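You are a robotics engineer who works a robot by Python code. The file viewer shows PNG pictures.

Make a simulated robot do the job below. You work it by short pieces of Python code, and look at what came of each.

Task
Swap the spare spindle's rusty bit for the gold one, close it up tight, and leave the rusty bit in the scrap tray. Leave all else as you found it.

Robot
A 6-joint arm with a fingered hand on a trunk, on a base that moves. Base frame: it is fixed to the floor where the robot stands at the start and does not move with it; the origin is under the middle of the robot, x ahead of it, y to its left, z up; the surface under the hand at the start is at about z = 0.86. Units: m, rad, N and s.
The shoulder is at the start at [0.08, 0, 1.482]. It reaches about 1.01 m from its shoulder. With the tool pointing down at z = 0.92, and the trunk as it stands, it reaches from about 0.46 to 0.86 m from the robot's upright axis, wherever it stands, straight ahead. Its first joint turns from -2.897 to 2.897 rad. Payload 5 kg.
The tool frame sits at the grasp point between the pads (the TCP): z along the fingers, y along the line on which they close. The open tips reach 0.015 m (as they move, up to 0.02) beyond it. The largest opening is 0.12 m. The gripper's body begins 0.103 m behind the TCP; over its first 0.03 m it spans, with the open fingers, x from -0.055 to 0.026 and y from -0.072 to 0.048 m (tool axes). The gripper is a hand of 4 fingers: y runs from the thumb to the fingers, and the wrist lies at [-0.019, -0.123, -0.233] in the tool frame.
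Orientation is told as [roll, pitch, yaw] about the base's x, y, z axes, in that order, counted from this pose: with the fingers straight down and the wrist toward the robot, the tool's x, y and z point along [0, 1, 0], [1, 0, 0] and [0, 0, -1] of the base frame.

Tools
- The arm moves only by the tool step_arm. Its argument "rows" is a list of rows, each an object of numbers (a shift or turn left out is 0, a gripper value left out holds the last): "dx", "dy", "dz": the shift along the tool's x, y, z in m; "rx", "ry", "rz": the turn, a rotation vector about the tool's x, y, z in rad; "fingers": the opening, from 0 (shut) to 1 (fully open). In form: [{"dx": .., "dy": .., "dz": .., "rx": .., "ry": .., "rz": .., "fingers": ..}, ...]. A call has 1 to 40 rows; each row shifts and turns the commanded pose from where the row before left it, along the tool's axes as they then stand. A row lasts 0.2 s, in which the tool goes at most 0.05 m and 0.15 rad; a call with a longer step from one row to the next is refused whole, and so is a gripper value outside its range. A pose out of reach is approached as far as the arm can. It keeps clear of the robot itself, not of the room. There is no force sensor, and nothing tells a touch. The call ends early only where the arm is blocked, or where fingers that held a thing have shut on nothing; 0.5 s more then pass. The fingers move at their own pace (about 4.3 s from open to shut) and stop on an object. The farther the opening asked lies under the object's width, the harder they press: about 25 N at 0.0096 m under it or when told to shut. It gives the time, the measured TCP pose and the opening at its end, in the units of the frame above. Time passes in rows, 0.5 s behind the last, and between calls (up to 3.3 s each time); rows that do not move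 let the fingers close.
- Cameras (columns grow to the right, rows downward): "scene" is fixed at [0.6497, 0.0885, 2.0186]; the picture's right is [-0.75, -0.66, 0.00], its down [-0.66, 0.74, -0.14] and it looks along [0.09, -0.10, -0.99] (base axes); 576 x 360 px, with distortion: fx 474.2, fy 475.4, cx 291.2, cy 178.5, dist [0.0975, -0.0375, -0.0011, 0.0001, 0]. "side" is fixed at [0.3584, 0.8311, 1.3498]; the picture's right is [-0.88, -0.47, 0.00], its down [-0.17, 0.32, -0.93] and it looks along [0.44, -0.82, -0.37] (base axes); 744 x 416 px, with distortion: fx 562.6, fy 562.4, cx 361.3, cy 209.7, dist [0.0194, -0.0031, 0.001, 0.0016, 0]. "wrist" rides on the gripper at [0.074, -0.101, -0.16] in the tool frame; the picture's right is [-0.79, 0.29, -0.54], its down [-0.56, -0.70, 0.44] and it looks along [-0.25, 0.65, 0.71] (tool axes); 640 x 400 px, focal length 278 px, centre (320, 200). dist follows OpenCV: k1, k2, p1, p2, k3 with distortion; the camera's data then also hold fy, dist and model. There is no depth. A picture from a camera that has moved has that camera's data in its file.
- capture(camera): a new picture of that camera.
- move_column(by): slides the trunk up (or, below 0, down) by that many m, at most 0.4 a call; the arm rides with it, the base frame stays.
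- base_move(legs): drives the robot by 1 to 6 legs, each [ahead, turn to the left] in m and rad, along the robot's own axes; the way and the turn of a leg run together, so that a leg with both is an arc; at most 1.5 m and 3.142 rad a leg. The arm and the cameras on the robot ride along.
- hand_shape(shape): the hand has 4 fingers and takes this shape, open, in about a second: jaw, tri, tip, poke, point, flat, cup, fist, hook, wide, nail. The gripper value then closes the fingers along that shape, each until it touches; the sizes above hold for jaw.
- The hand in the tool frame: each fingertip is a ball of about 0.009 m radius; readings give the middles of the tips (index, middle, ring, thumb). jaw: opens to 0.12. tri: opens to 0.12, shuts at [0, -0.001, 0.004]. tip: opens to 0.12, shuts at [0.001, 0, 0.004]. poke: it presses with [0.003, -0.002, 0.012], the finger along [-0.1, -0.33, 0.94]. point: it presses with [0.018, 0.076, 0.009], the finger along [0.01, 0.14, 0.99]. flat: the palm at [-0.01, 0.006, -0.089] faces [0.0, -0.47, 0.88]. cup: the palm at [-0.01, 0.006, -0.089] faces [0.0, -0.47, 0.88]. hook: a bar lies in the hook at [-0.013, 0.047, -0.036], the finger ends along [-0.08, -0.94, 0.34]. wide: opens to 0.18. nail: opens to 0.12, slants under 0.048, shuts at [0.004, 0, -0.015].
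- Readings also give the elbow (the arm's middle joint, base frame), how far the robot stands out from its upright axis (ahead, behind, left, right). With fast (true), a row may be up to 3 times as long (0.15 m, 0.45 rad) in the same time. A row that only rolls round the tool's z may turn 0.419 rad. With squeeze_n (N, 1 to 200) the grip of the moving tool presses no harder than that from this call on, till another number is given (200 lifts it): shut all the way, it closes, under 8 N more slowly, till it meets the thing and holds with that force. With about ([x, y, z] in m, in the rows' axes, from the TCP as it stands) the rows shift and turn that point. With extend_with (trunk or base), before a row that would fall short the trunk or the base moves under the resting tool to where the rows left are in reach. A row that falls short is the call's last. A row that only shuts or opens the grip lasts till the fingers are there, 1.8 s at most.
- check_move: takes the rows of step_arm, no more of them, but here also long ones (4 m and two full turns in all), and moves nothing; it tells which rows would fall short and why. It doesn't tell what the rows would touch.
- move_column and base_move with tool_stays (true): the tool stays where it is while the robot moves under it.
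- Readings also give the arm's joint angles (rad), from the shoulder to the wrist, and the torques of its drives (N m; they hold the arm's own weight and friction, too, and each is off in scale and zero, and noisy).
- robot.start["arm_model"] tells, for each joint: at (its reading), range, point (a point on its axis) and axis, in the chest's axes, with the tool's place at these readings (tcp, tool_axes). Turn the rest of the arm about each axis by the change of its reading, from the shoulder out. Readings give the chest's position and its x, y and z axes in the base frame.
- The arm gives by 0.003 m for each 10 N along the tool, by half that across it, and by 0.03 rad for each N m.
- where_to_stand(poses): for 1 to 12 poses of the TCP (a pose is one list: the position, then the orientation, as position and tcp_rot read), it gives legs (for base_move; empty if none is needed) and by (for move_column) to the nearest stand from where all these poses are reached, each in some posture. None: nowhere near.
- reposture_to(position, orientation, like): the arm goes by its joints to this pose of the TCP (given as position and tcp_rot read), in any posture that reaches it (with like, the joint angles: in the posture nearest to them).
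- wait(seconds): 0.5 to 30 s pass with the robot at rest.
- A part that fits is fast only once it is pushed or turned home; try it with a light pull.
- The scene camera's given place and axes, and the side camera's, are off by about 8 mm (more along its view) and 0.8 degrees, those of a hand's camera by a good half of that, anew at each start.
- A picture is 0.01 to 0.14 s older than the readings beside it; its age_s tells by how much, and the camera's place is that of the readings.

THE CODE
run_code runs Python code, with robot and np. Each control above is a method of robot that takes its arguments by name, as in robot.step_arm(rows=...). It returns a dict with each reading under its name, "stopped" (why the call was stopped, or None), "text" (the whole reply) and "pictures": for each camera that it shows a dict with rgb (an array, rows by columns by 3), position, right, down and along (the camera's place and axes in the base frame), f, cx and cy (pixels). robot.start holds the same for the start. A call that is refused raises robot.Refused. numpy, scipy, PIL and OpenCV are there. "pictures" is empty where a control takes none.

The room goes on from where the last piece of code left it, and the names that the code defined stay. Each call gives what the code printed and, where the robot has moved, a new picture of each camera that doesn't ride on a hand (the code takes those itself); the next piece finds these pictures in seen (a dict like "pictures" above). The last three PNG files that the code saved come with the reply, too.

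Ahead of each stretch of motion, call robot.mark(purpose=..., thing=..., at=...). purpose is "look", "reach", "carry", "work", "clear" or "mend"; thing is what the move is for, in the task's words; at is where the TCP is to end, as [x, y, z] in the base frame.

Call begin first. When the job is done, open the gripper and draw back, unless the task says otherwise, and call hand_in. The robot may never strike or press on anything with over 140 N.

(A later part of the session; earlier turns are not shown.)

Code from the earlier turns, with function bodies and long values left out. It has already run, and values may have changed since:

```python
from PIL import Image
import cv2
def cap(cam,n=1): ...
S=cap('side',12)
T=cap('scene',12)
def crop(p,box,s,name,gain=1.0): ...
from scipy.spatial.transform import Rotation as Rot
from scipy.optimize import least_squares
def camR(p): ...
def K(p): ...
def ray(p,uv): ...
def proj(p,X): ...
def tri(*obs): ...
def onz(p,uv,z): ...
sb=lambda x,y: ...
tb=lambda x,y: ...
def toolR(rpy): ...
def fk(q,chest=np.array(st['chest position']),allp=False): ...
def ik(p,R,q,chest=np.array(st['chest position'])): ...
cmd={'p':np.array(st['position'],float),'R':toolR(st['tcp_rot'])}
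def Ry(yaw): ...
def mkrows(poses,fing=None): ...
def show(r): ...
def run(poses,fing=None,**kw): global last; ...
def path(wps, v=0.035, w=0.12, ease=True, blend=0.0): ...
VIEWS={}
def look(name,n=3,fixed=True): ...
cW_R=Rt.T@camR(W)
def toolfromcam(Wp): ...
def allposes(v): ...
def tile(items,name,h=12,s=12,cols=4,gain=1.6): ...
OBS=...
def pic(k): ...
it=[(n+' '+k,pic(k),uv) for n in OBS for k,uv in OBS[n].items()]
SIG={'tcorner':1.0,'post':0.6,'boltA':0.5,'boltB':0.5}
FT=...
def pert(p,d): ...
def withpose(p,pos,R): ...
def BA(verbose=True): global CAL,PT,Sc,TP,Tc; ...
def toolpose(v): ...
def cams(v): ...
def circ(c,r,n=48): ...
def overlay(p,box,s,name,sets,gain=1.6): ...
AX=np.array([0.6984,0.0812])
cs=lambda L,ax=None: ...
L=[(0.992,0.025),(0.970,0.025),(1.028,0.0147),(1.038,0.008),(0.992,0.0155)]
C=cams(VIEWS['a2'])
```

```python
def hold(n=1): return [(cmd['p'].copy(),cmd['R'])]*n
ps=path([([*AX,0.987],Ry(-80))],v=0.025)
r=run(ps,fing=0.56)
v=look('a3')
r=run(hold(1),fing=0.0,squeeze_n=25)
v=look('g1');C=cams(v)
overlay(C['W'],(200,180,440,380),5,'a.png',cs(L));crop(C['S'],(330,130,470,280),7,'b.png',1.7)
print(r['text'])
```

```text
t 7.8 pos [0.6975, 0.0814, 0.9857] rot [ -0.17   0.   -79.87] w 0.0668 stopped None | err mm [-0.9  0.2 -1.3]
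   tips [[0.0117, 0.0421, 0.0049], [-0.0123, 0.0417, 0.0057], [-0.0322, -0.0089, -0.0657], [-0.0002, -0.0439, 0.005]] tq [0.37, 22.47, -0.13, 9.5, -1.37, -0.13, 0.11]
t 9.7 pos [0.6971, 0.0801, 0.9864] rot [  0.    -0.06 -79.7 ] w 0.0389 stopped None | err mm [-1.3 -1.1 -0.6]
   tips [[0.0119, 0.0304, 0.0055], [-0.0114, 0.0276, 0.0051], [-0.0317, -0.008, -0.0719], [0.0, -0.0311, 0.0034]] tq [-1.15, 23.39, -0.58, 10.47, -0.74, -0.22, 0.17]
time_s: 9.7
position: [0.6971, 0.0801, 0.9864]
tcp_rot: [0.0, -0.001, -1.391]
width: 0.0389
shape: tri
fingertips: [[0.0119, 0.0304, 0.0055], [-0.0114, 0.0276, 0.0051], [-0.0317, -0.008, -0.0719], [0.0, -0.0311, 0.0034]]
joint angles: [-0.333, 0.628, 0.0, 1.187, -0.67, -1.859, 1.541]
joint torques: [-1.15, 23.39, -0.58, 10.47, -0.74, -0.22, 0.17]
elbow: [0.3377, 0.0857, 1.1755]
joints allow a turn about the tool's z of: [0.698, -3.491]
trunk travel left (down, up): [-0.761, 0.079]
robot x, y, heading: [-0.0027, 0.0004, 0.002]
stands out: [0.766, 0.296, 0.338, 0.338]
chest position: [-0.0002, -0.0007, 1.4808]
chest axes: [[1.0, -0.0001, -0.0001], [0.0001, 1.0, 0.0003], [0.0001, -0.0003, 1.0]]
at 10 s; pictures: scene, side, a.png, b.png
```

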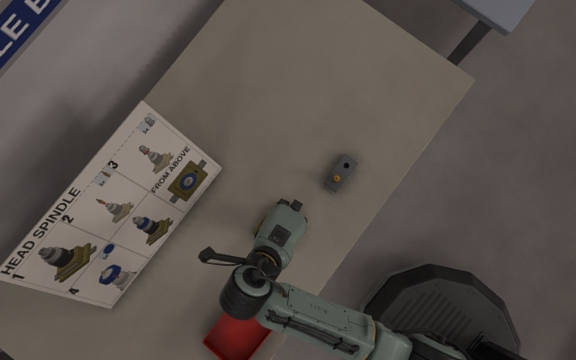

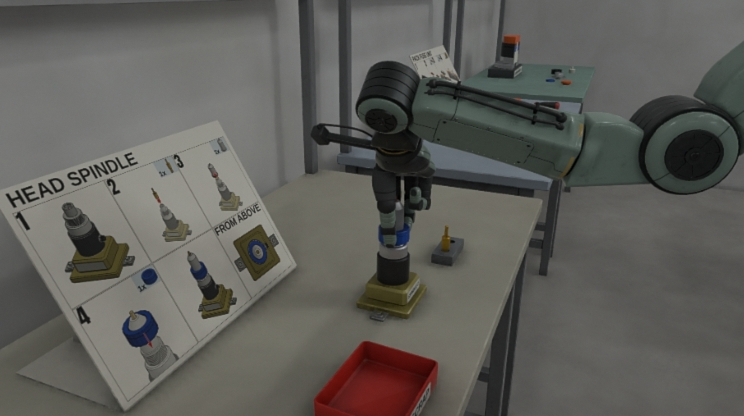

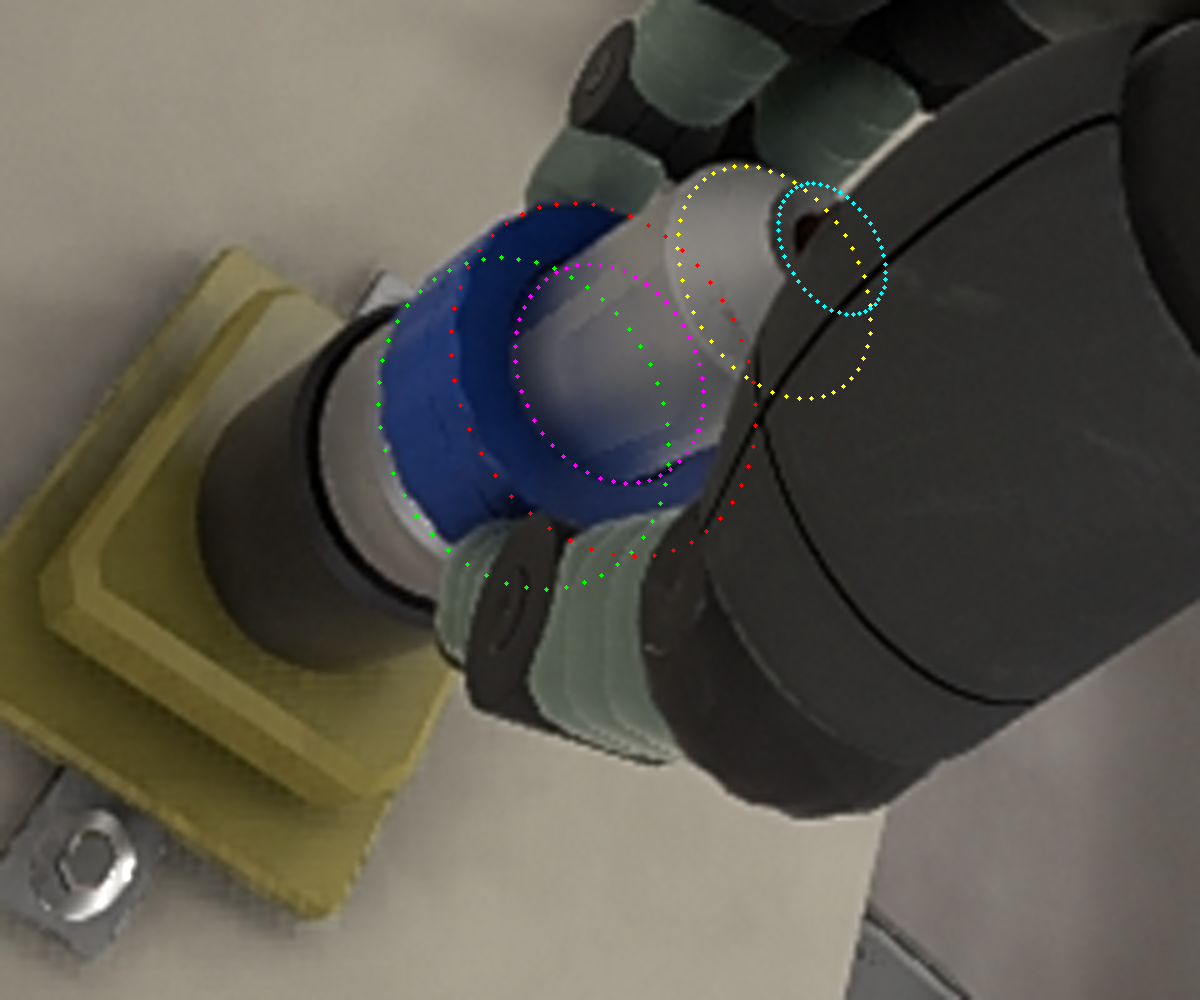

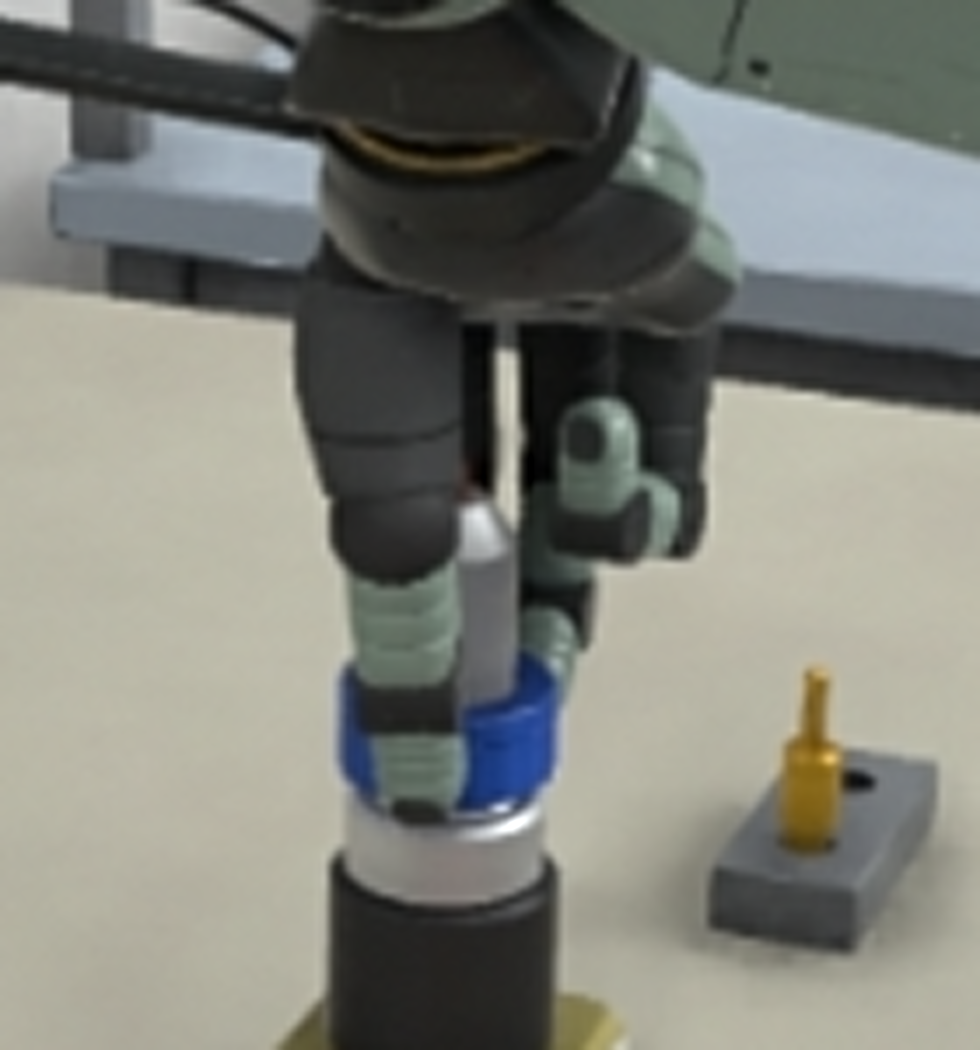

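```python
robot.mark(purpose='work',thing='blue ring: unscrew',at=[*AX,0.989])
r=run(path([([*AX,0.9877],Ry(-25))],w=0.2))
v=look('u1');C=cams(v)
overlay(C['W'],(200,180,440,380),5,'a.png',cs(L));crop(C['S'],(330,130,470,280),7,'b.png',1.7)
def strip(keys,name,box=(265,210,355,300),s=6,cam='W',gain=2.2,cols=3):
    ts=[np.clip(cv2.resize(VIEWS[k][cam]['fl'][box[1]:box[3],box[0]:box[2]],None,fx=s,fy=s,interpolation=cv2.INTER_CUBIC)*gain,0,255).astype(np.uint8) for k in keys]
    cols=min(cols,len(ts))
    while len(ts)%cols: ts.append(np.zeros_like(ts[0]))
    Image.fromarray(np.vstack([np.hstack(ts[i:i+cols]) for i in range(0,len(ts),cols)])).save(name)
strip(['g1','u1'],'c.png',s=8)
```

```text
t 11.6 pos [0.6974, 0.0797, 0.9865] rot [  0.    -0.17 -24.92] w 0.037 stopped None | err mm [-1.  -1.5 -1.2]
   tips [[0.0115, 0.0293, 0.0054], [-0.0113, 0.0295, 0.0053], [-0.0338, -0.0048, -0.0777], [-0.0017, -0.0303, 0.0035]] tq [-1.93, 19.4, -1.44, 11.7, -0.17, 1.0, 0.2]
at 12 s; pictures: scene, side, a.png, b.png, c.png
```

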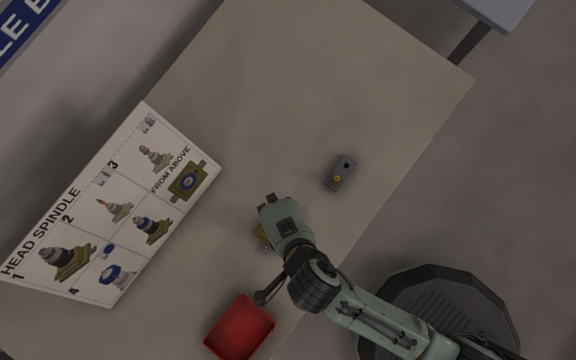

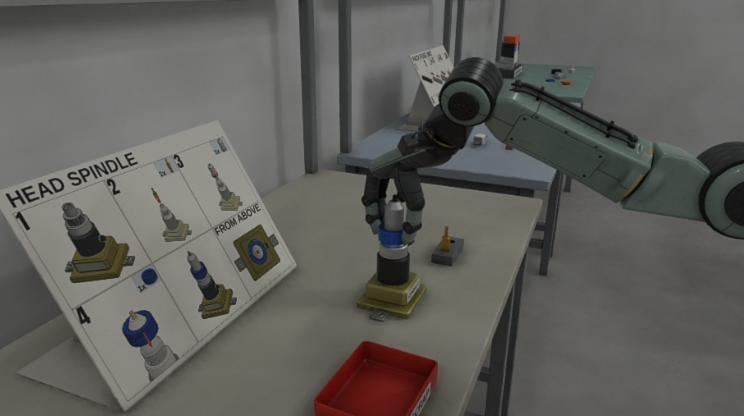

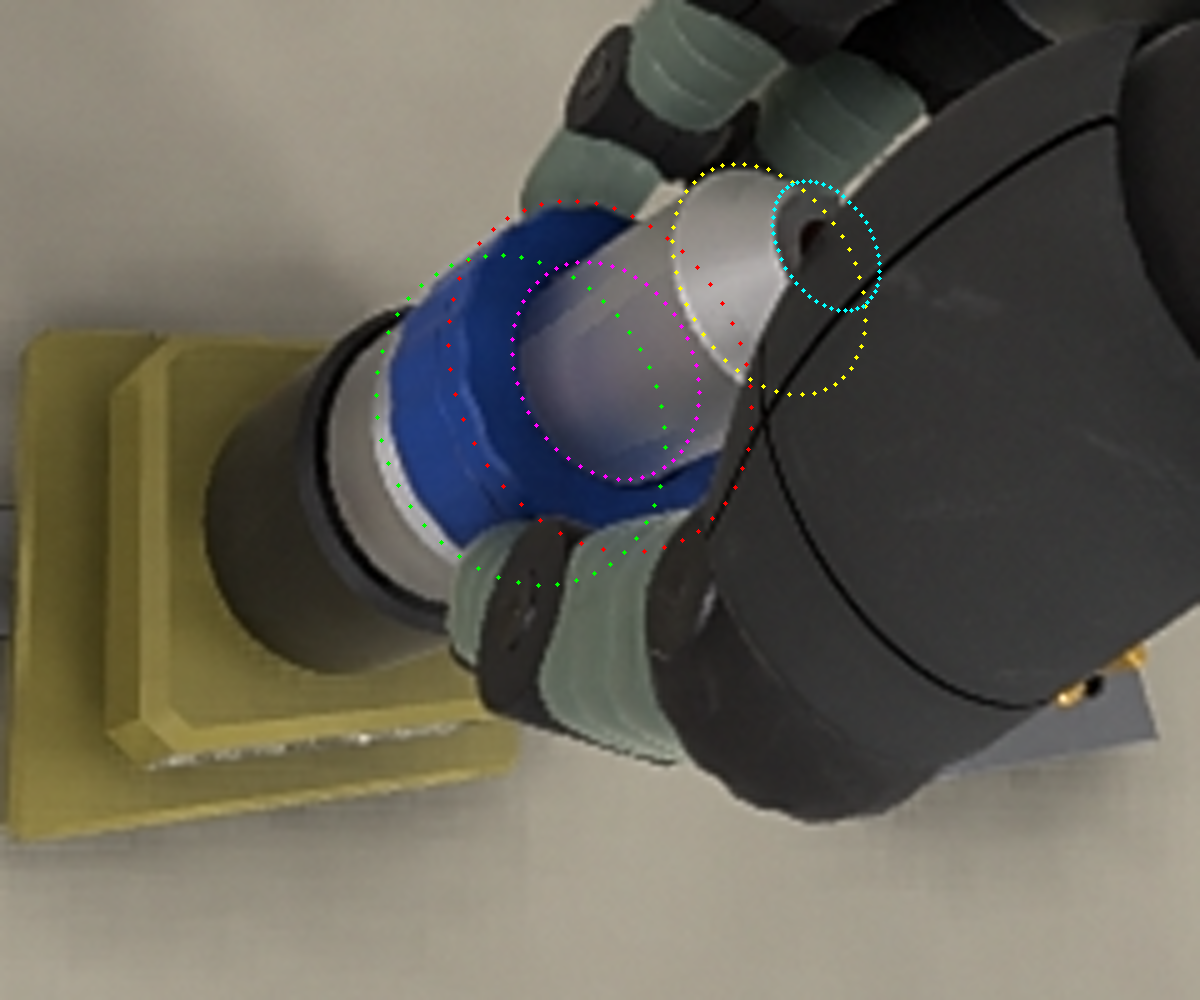

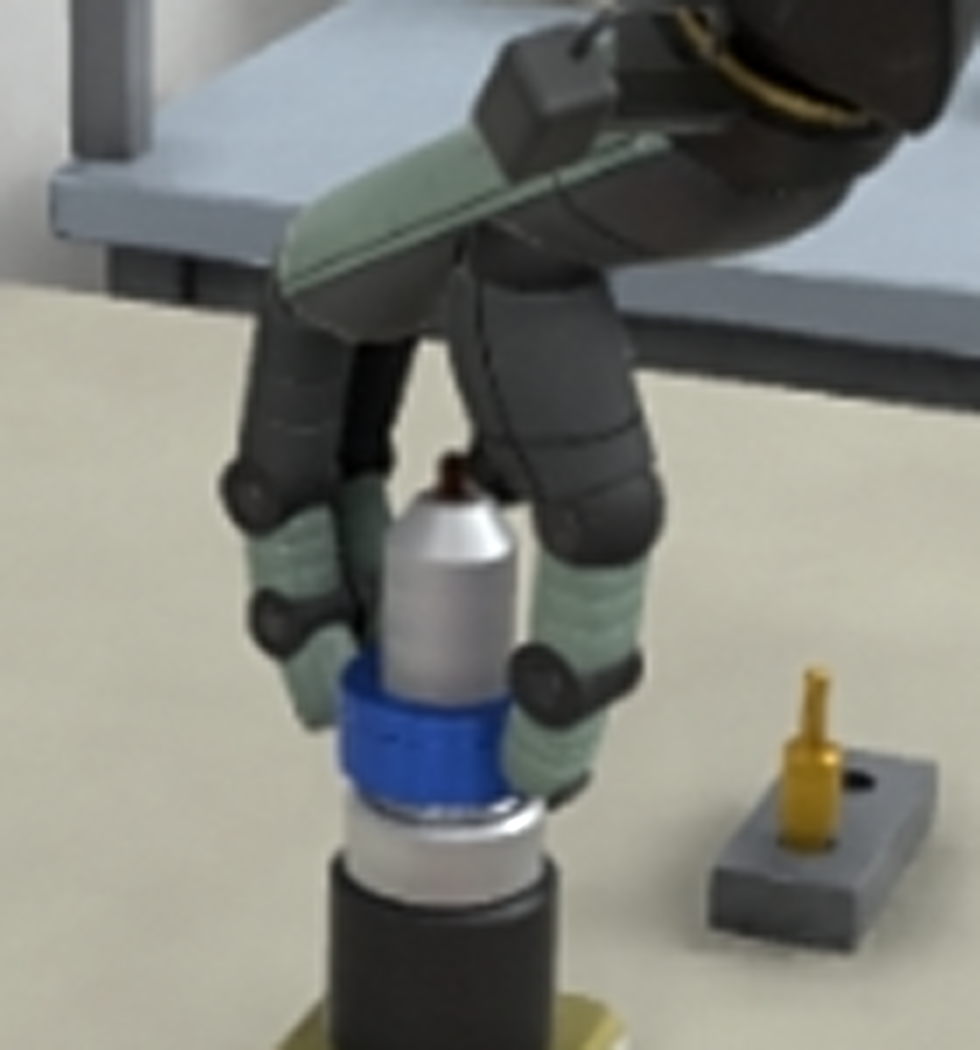

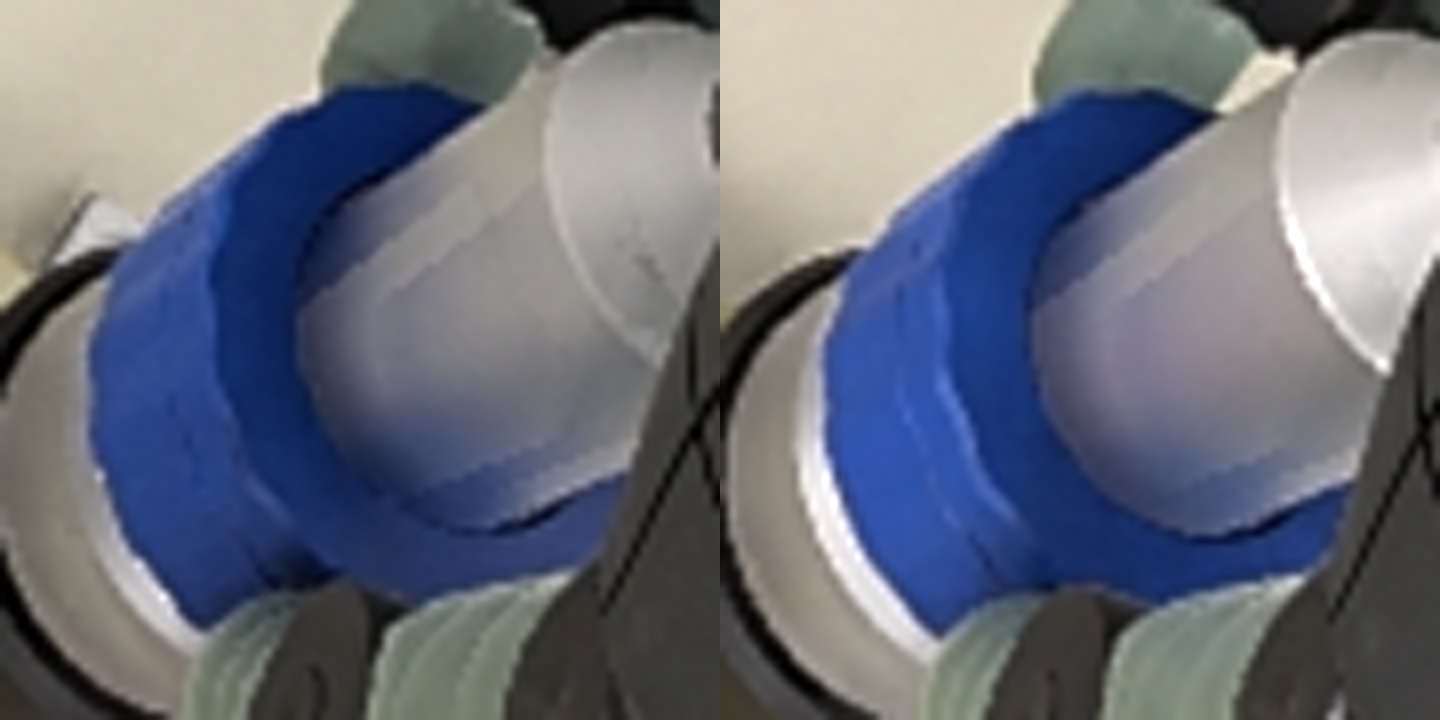

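```python
r=run(path([([*AX,0.9895],Ry(100))],w=0.145))
v=look('u2');C=cams(v)
overlay(C['W'],(200,180,440,380),5,'a.png',cs(L));strip(['start','u1','u2'],'b.png',box=(370,185,420,275),s=10,cam='S',gain=1.7)
strip(['g1','u1','u2'],'c.png',s=6)
```

```text
t 15.4 pos [0.6997, 0.0827, 0.9872] rot [ -0.23  -0.06 100.27] w 0.037 stopped None | err mm [ 1.3  1.5 -2.3]
   tips [[0.0123, 0.0285, 0.0052], [-0.0118, 0.0269, 0.0036], [-0.0338, -0.0048, -0.0777], [-0.0001, -0.0323, 0.0033]] tq [-1.61, 25.24, -1.0, 9.17, 2.15, -2.08, 0.42]
at 15 s; pictures: scene, side, a.png, b.png, c.png
```

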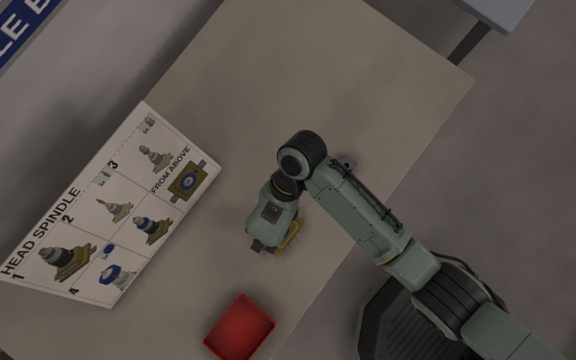

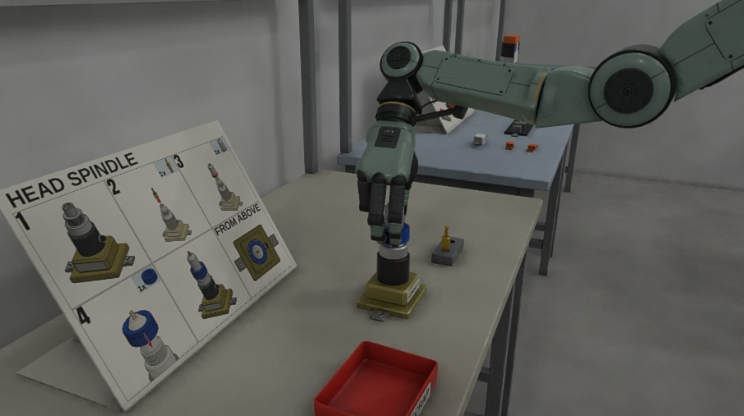

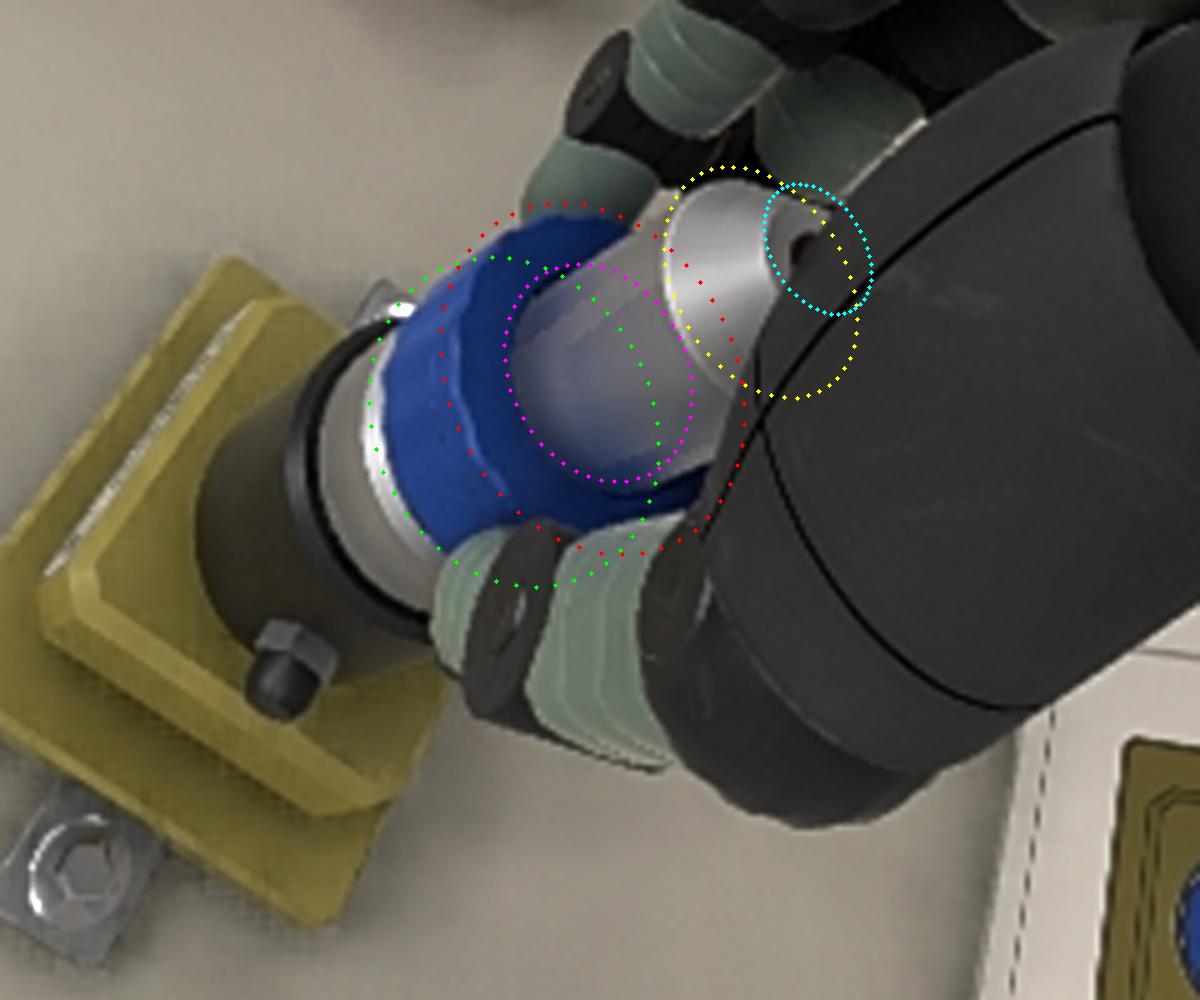

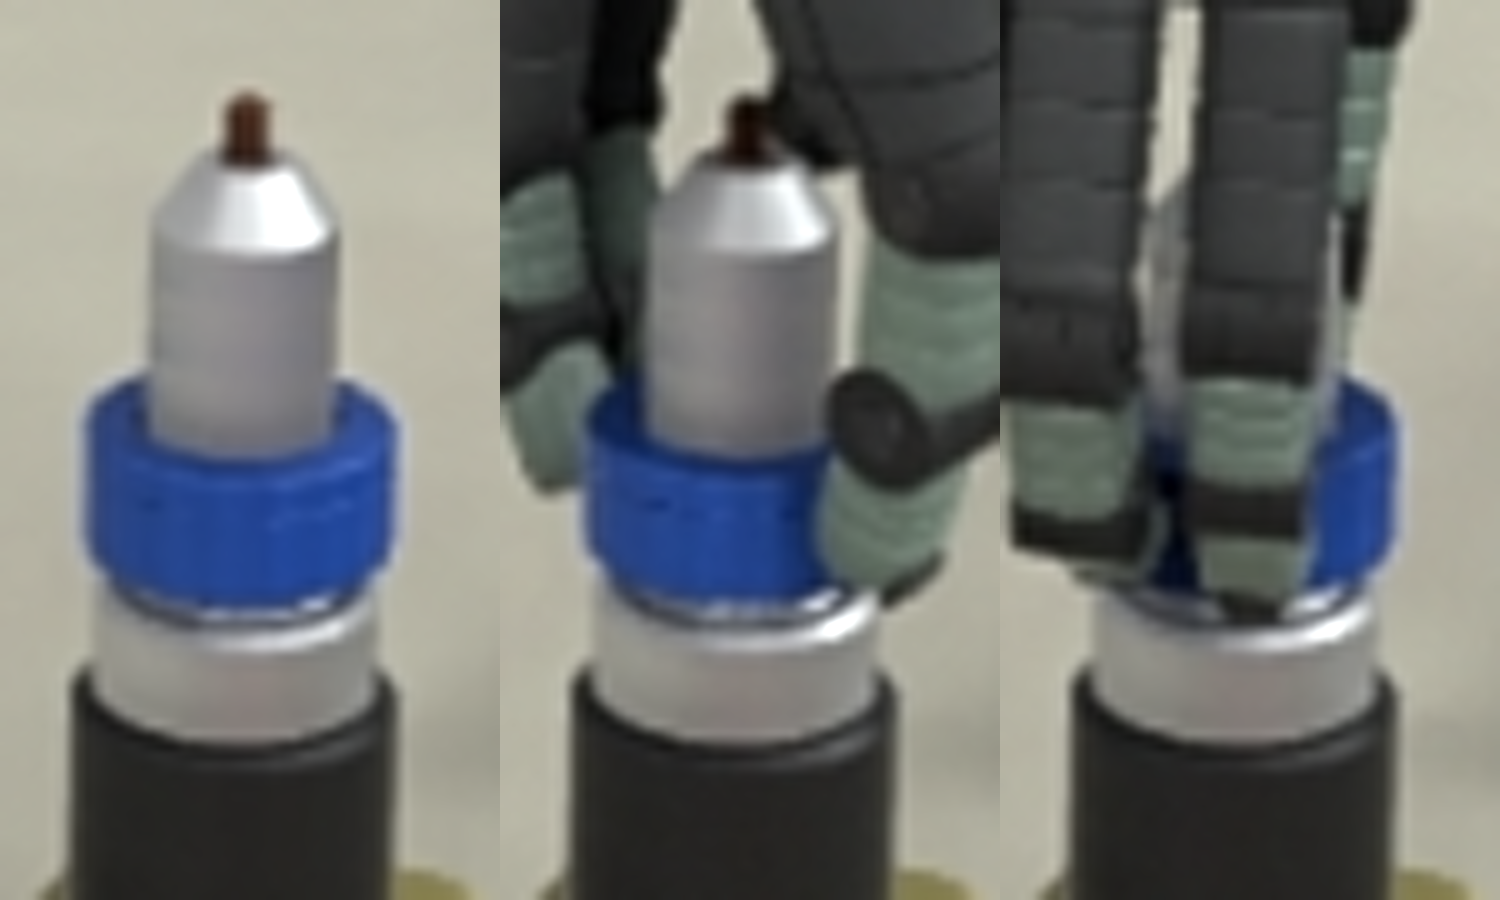

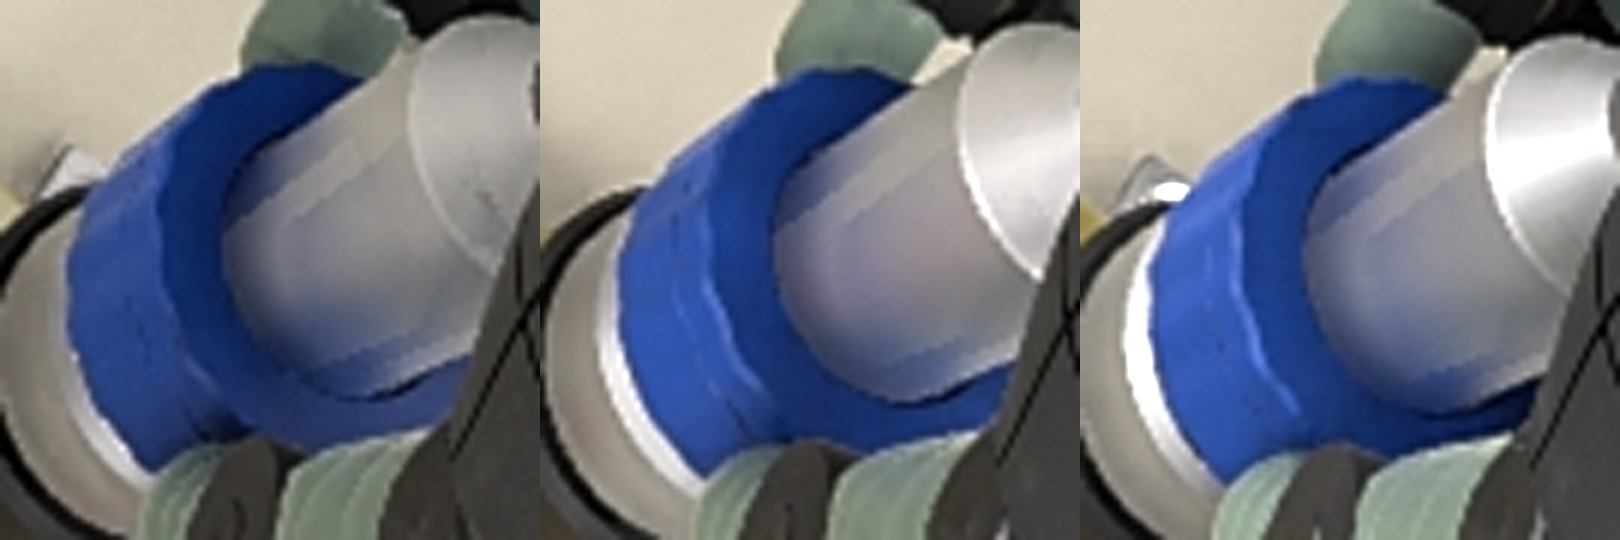

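```python
def sample(p,X):
    sh=X.shape[:-1];uv=proj(p,X.reshape(-1,3)).reshape(*sh,2).astype(np.float32)-0.5
    return cv2.remap(p['fl'].astype(np.float32),uv[...,0],uv[...,1],cv2.INTER_CUBIC)
def unwrap(p,ax=None,r=0.0245,z=(0.997,0.966),a=(0,360),n=(140,1440)):
    ax=AX if ax is None else ax
    A,Z=np.meshgrid(np.radians(np.linspace(*a,n[1])),np.linspace(*z,n[0]))
    X=np.stack([ax[0]+r*np.cos(A),ax[1]+r*np.sin(A),Z],-1);im=sample(p,X)
    d=p['position']-X;vis=(d[...,0]*np.cos(A)+d[...,1]*np.sin(A))>0
    return im*vis[...,None]
def polar(p,ax=None,z=0.9925,rr=(0.020,0.029),a=(0,360),n=(110,1440)):
    ax=AX if ax is None else ax
    A,r=np.meshgrid(np.radians(np.linspace(*a,n[1])),np.linspace(*rr,n[0]))
    return sample(p,np.stack([ax[0]+r*np.cos(A),ax[1]+r*np.sin(A),0*A+z],-1))
def sv(a,name,g=2.2): Image.fromarray(np.clip(a*g,0,255).astype(np.uint8)).save(name)
v=look('u2',n=10)
ks=['a1','a2','a3','g1','u1','u2']
sv(np.vstack([unwrap(cams(VIEWS[k])['W']) for k in ks]+[unwrap(cams(VIEWS[k])['S']) for k in ['start','u1','u2']]),'a.png',2.6)
sv(np.vstack([polar(cams(VIEWS[k])['W']) for k in ks]),'b.png',2.6)
```

```text
at 15 s; pictures: a.png, b.png
```

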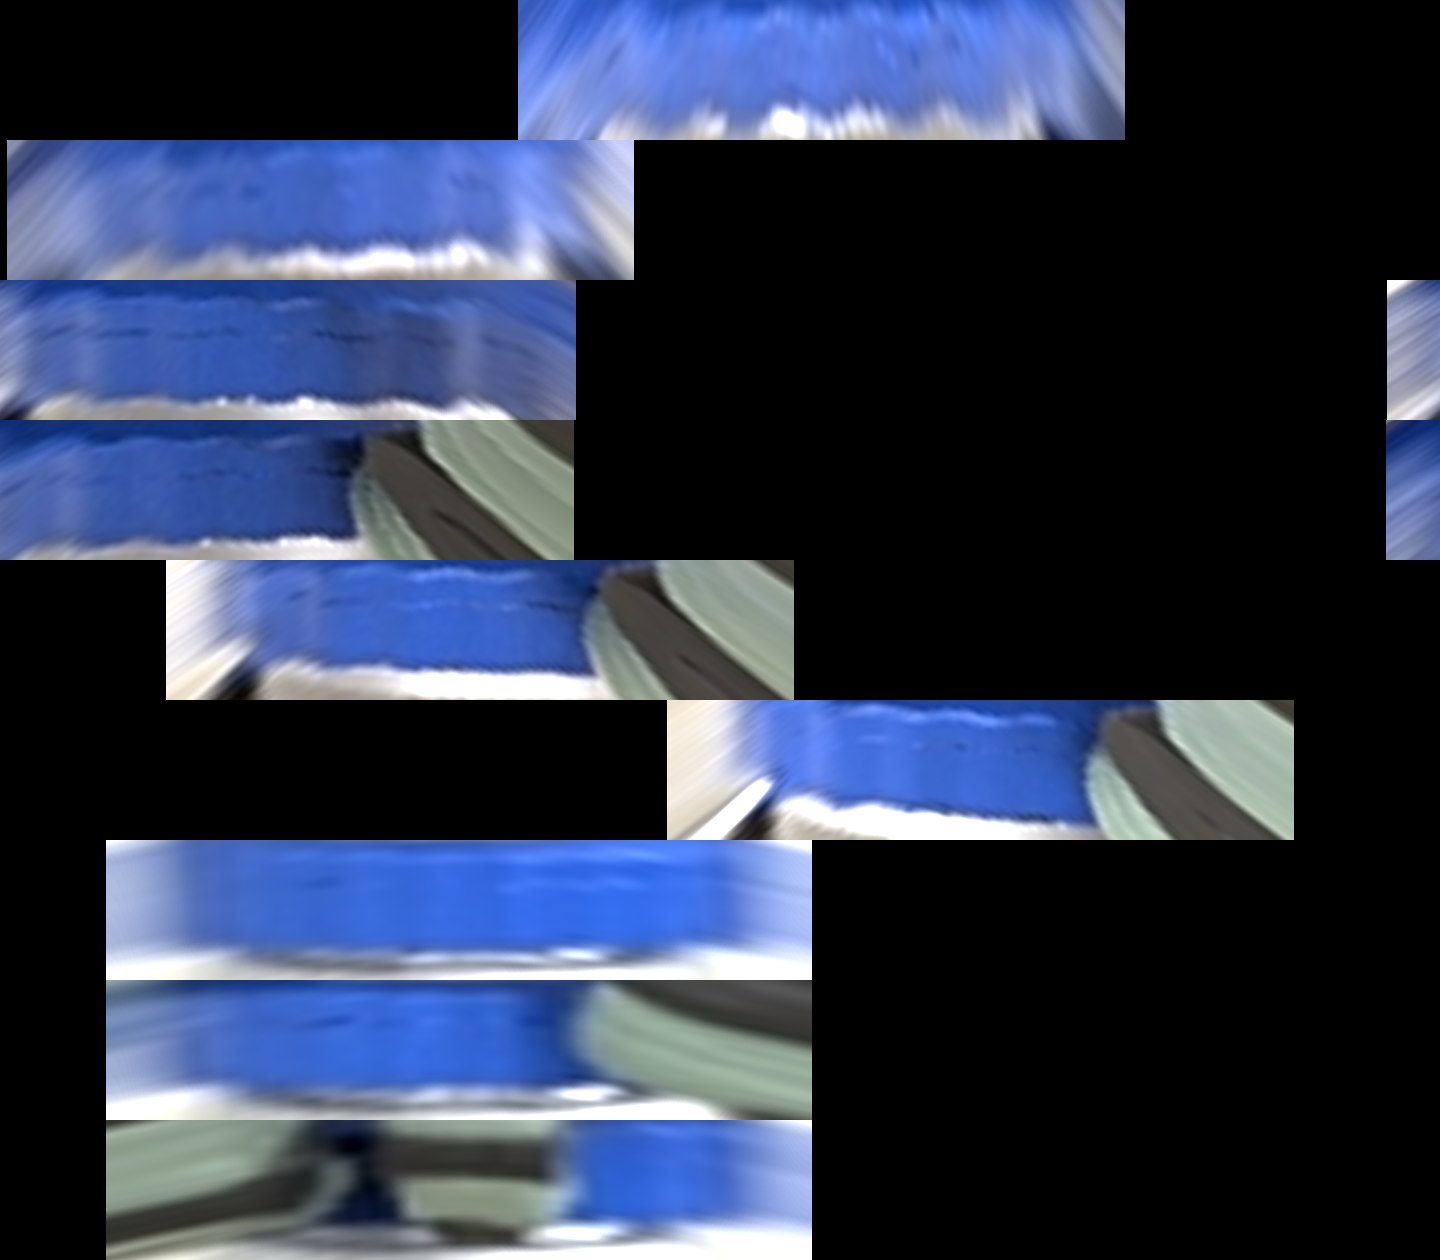

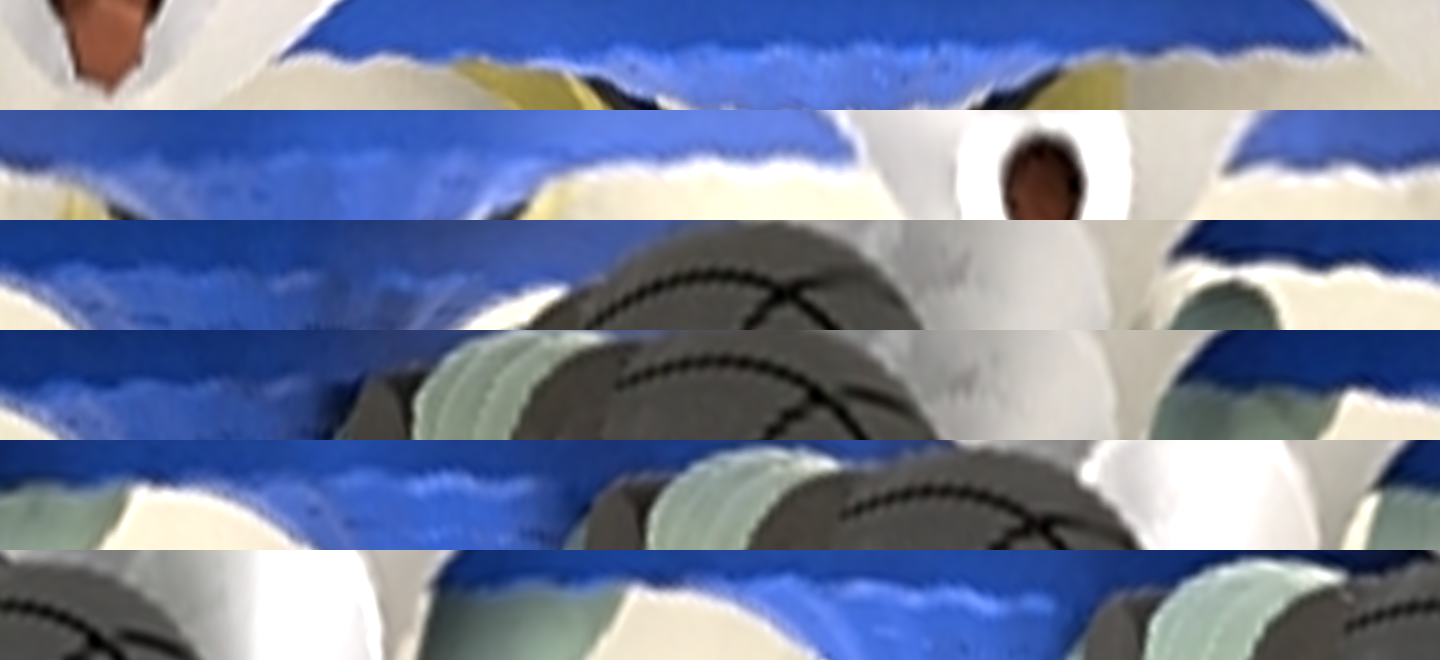

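```python
r=run(path([([*AX,0.992],Ry(100))]))
v=look('u2p');strip(['start','u2','u2p'],'b.png',box=(370,185,420,275),s=10,cam='S',gain=1.7)
```

```text
t 15.7 pos [0.6997, 0.0827, 0.9874] rot [ -0.23  -0.06 100.27] w 0.0368 stopped None | err mm [ 1.3  1.5 -4.6]
   tips [[0.0123, 0.0285, 0.0052], [-0.0114, 0.0266, 0.0046], [-0.0338, -0.0048, -0.0777], [-0.0001, -0.0323, 0.0033]] tq [-0.9, 25.99, -0.78, 11.16, 2.55, -2.42, 0.74]
at 16 s; pictures: scene, side, b.png
```

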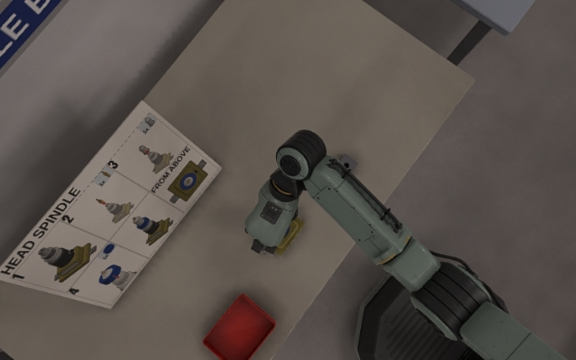

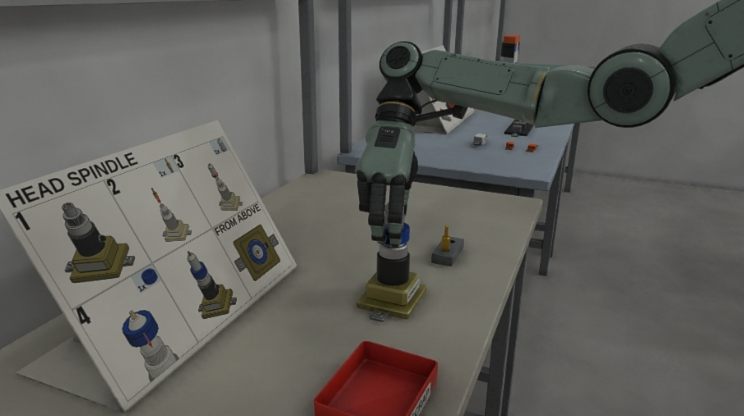

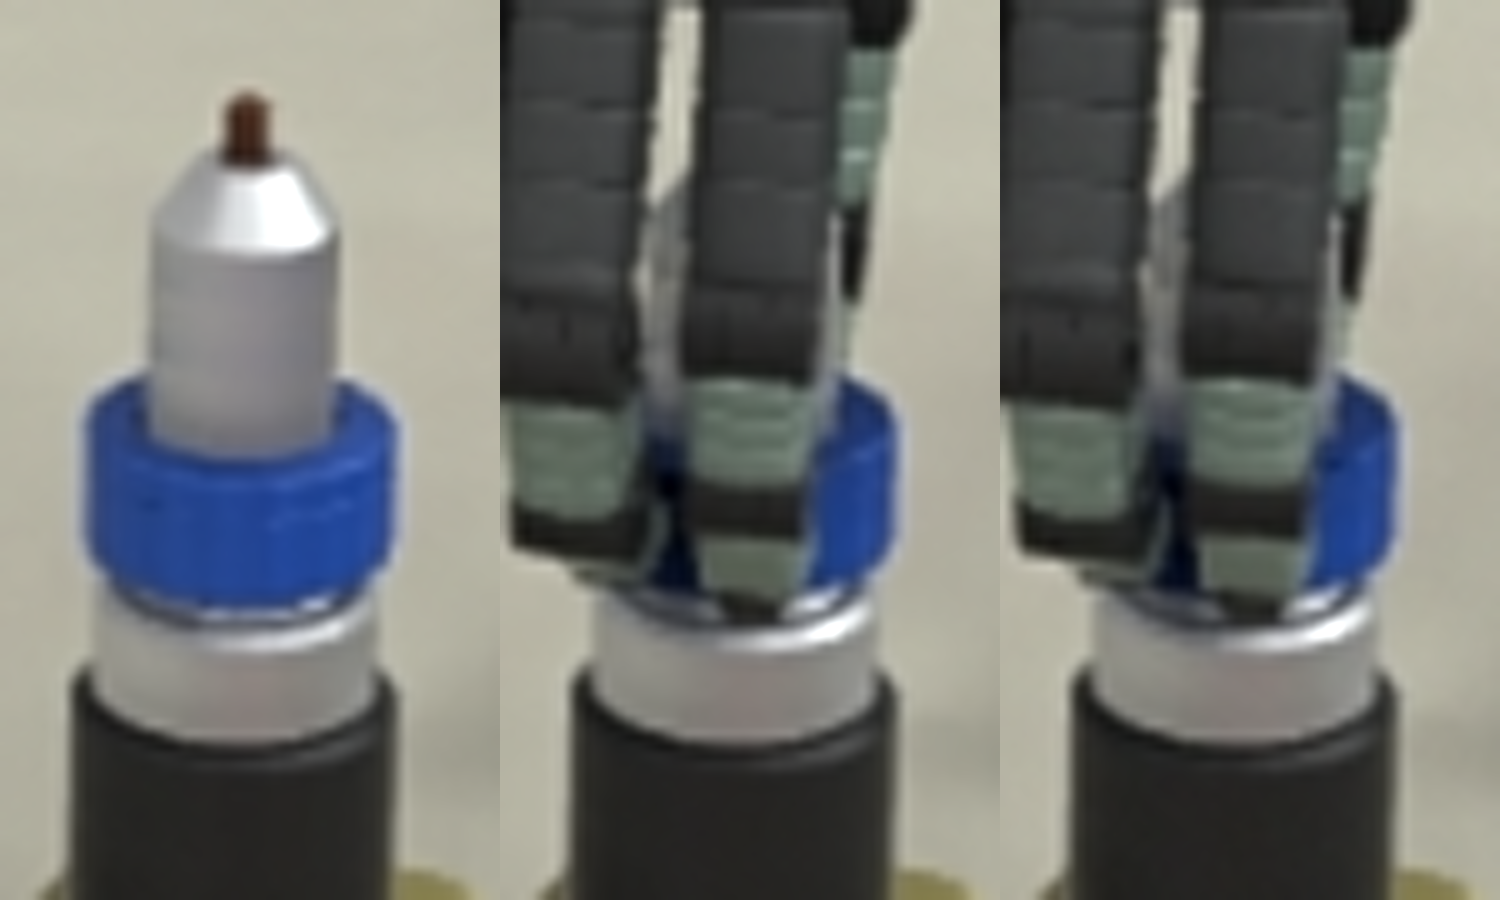

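```python
def seq(*segs):
    # each seg: (function giving poses, fingers value); keeps cmd untouched
    p0,R0_=cmd['p'].copy(),cmd['R'];ps=[];fs=[]
    for fn,f in segs:
        q=fn();ps+=q;fs+=[f]*len(q);cmd['p'],cmd['R']=np.array(q[-1][0],float),q[-1][1]
    cmd['p'],cmd['R']=p0,R0_
    return ps,fs
z=0.9885
r=run(*seq((lambda:path([([*AX,z],Ry(100))]),0.55),(lambda:hold(1),0.56)))
if r['width']>0.058:
    r=run(path([([*AX,z],Ry(-80))],w=0.3))
    v=look('b1');strip(['start','b1'],'b.png',box=(370,185,420,275),s=10,cam='S',gain=1.7);strip(['a3','b1'],'c.png',box=(250,210,350,320),s=7)
```

```text
t 17.2 pos [0.6964, 0.0829, 0.9888] rot [ -0.11   0.06 100.21] w 0.0672 stopped None | err mm [-2.   1.7  0.3]
   tips [[0.0121, 0.0429, 0.0045], [-0.0116, 0.0422, 0.0053], [-0.0328, -0.0084, -0.0658], [0.0, -0.0436, 0.0037]] tq [0.32, 24.86, -1.13, 9.14, 1.23, -0.47, 0.24]
t 20.1 pos [0.6981, 0.0811, 0.9901] rot [  0.17   0.   -79.98] w 0.0675 stopped None | err mm [-0.3 -0.1  1.6]
   tips [[0.0121, 0.0429, 0.0045], [-0.0108, 0.043, 0.0054], [-0.0328, -0.0084, -0.0658], [0.0, -0.0436, 0.0037]] tq [0.12, 23.23, -1.64, 9.71, -1.21, -0.17, 0.21]
at 20 s; pictures: scene, side, b.png, c.png
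```

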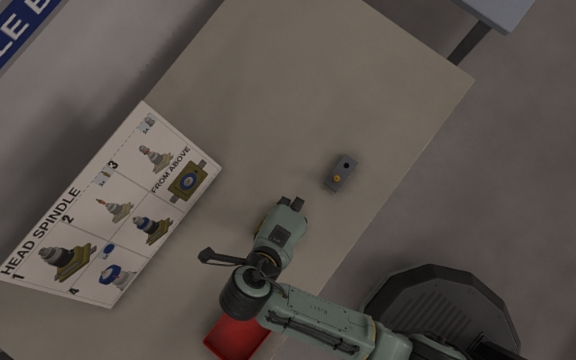

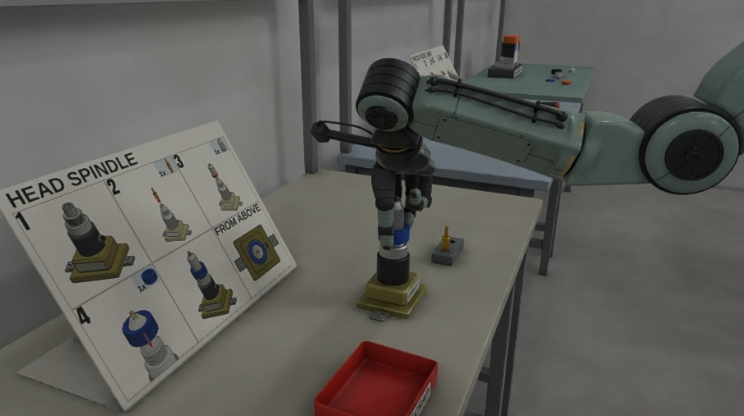

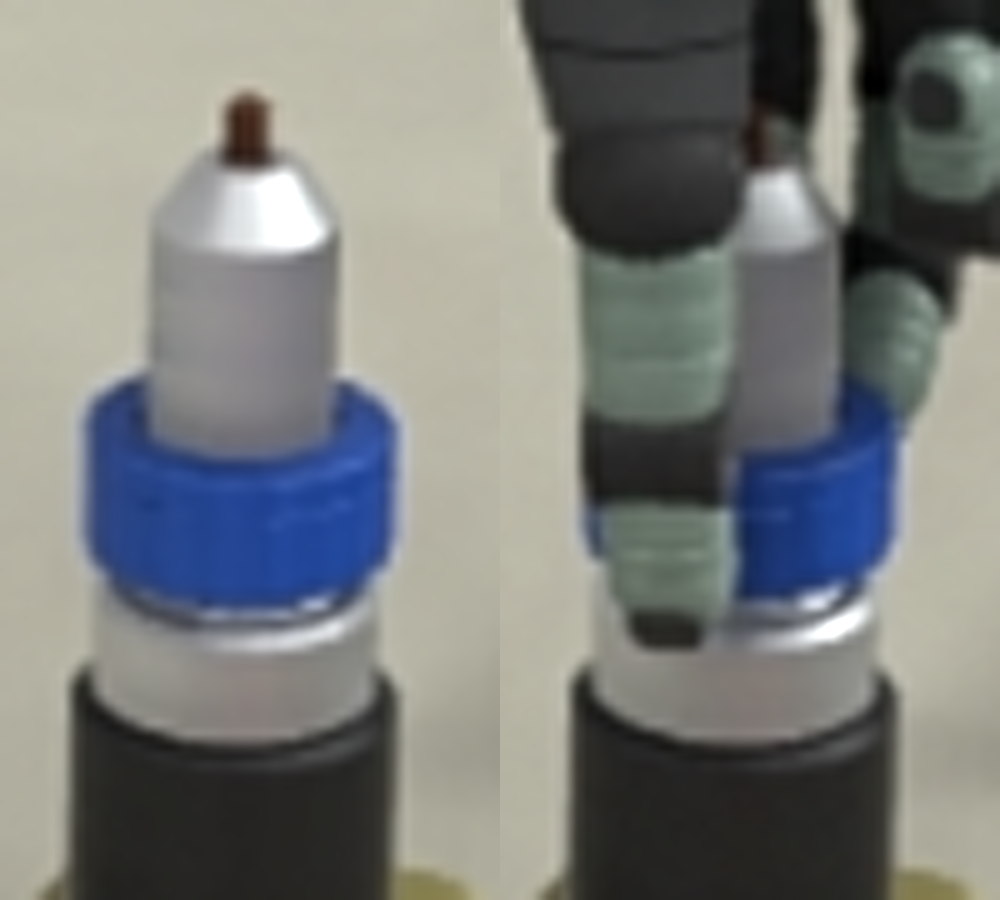

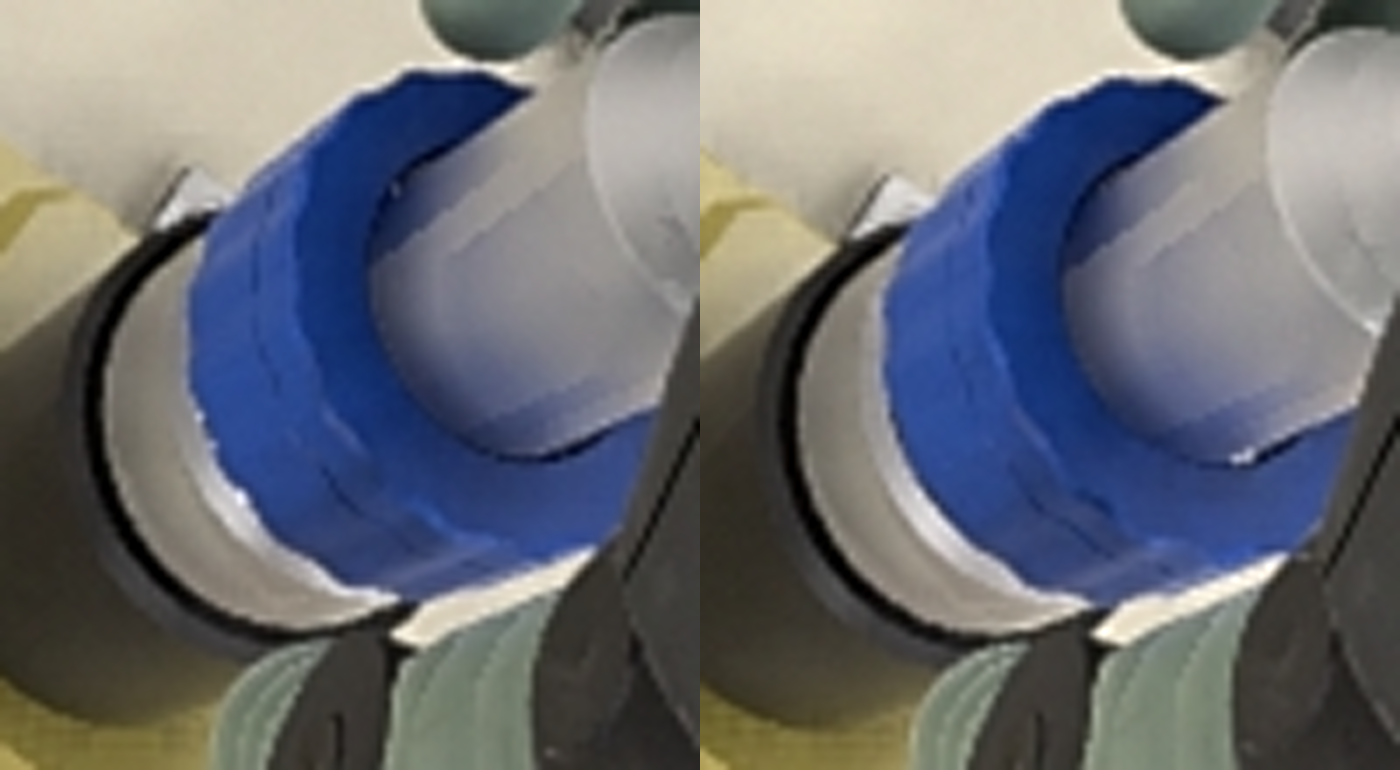

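```python
r=run(*seq((lambda:hold(1),0.0),(lambda:path([([*AX,0.990],Ry(60)),([*AX,0.9935],Ry(100))],w=0.145),None),(lambda:hold(1),None)))
v=look('u3');strip(['start','u2p','u3'],'b.png',box=(370,185,420,275),s=10,cam='S',gain=1.7);strip(['u2p','u3'],'c.png',box=(250,210,350,320),s=7)
```

```text
t 26.6 pos [0.6997, 0.0819, 0.9915] rot [ -0.23  -0.23 100.27] w 0.0374 stopped None | err mm [ 1.3  0.7 -2. ]
   tips [[0.0127, 0.0277, 0.0046], [-0.012, 0.0271, 0.0052], [-0.0336, -0.0049, -0.0788], [0.0004, -0.0318, 0.0032]] tq [-1.93, 26.27, -1.57, 9.24, 2.53, -2.03, 0.49]
at 27 s; pictures: scene, side, b.png, c.png
```

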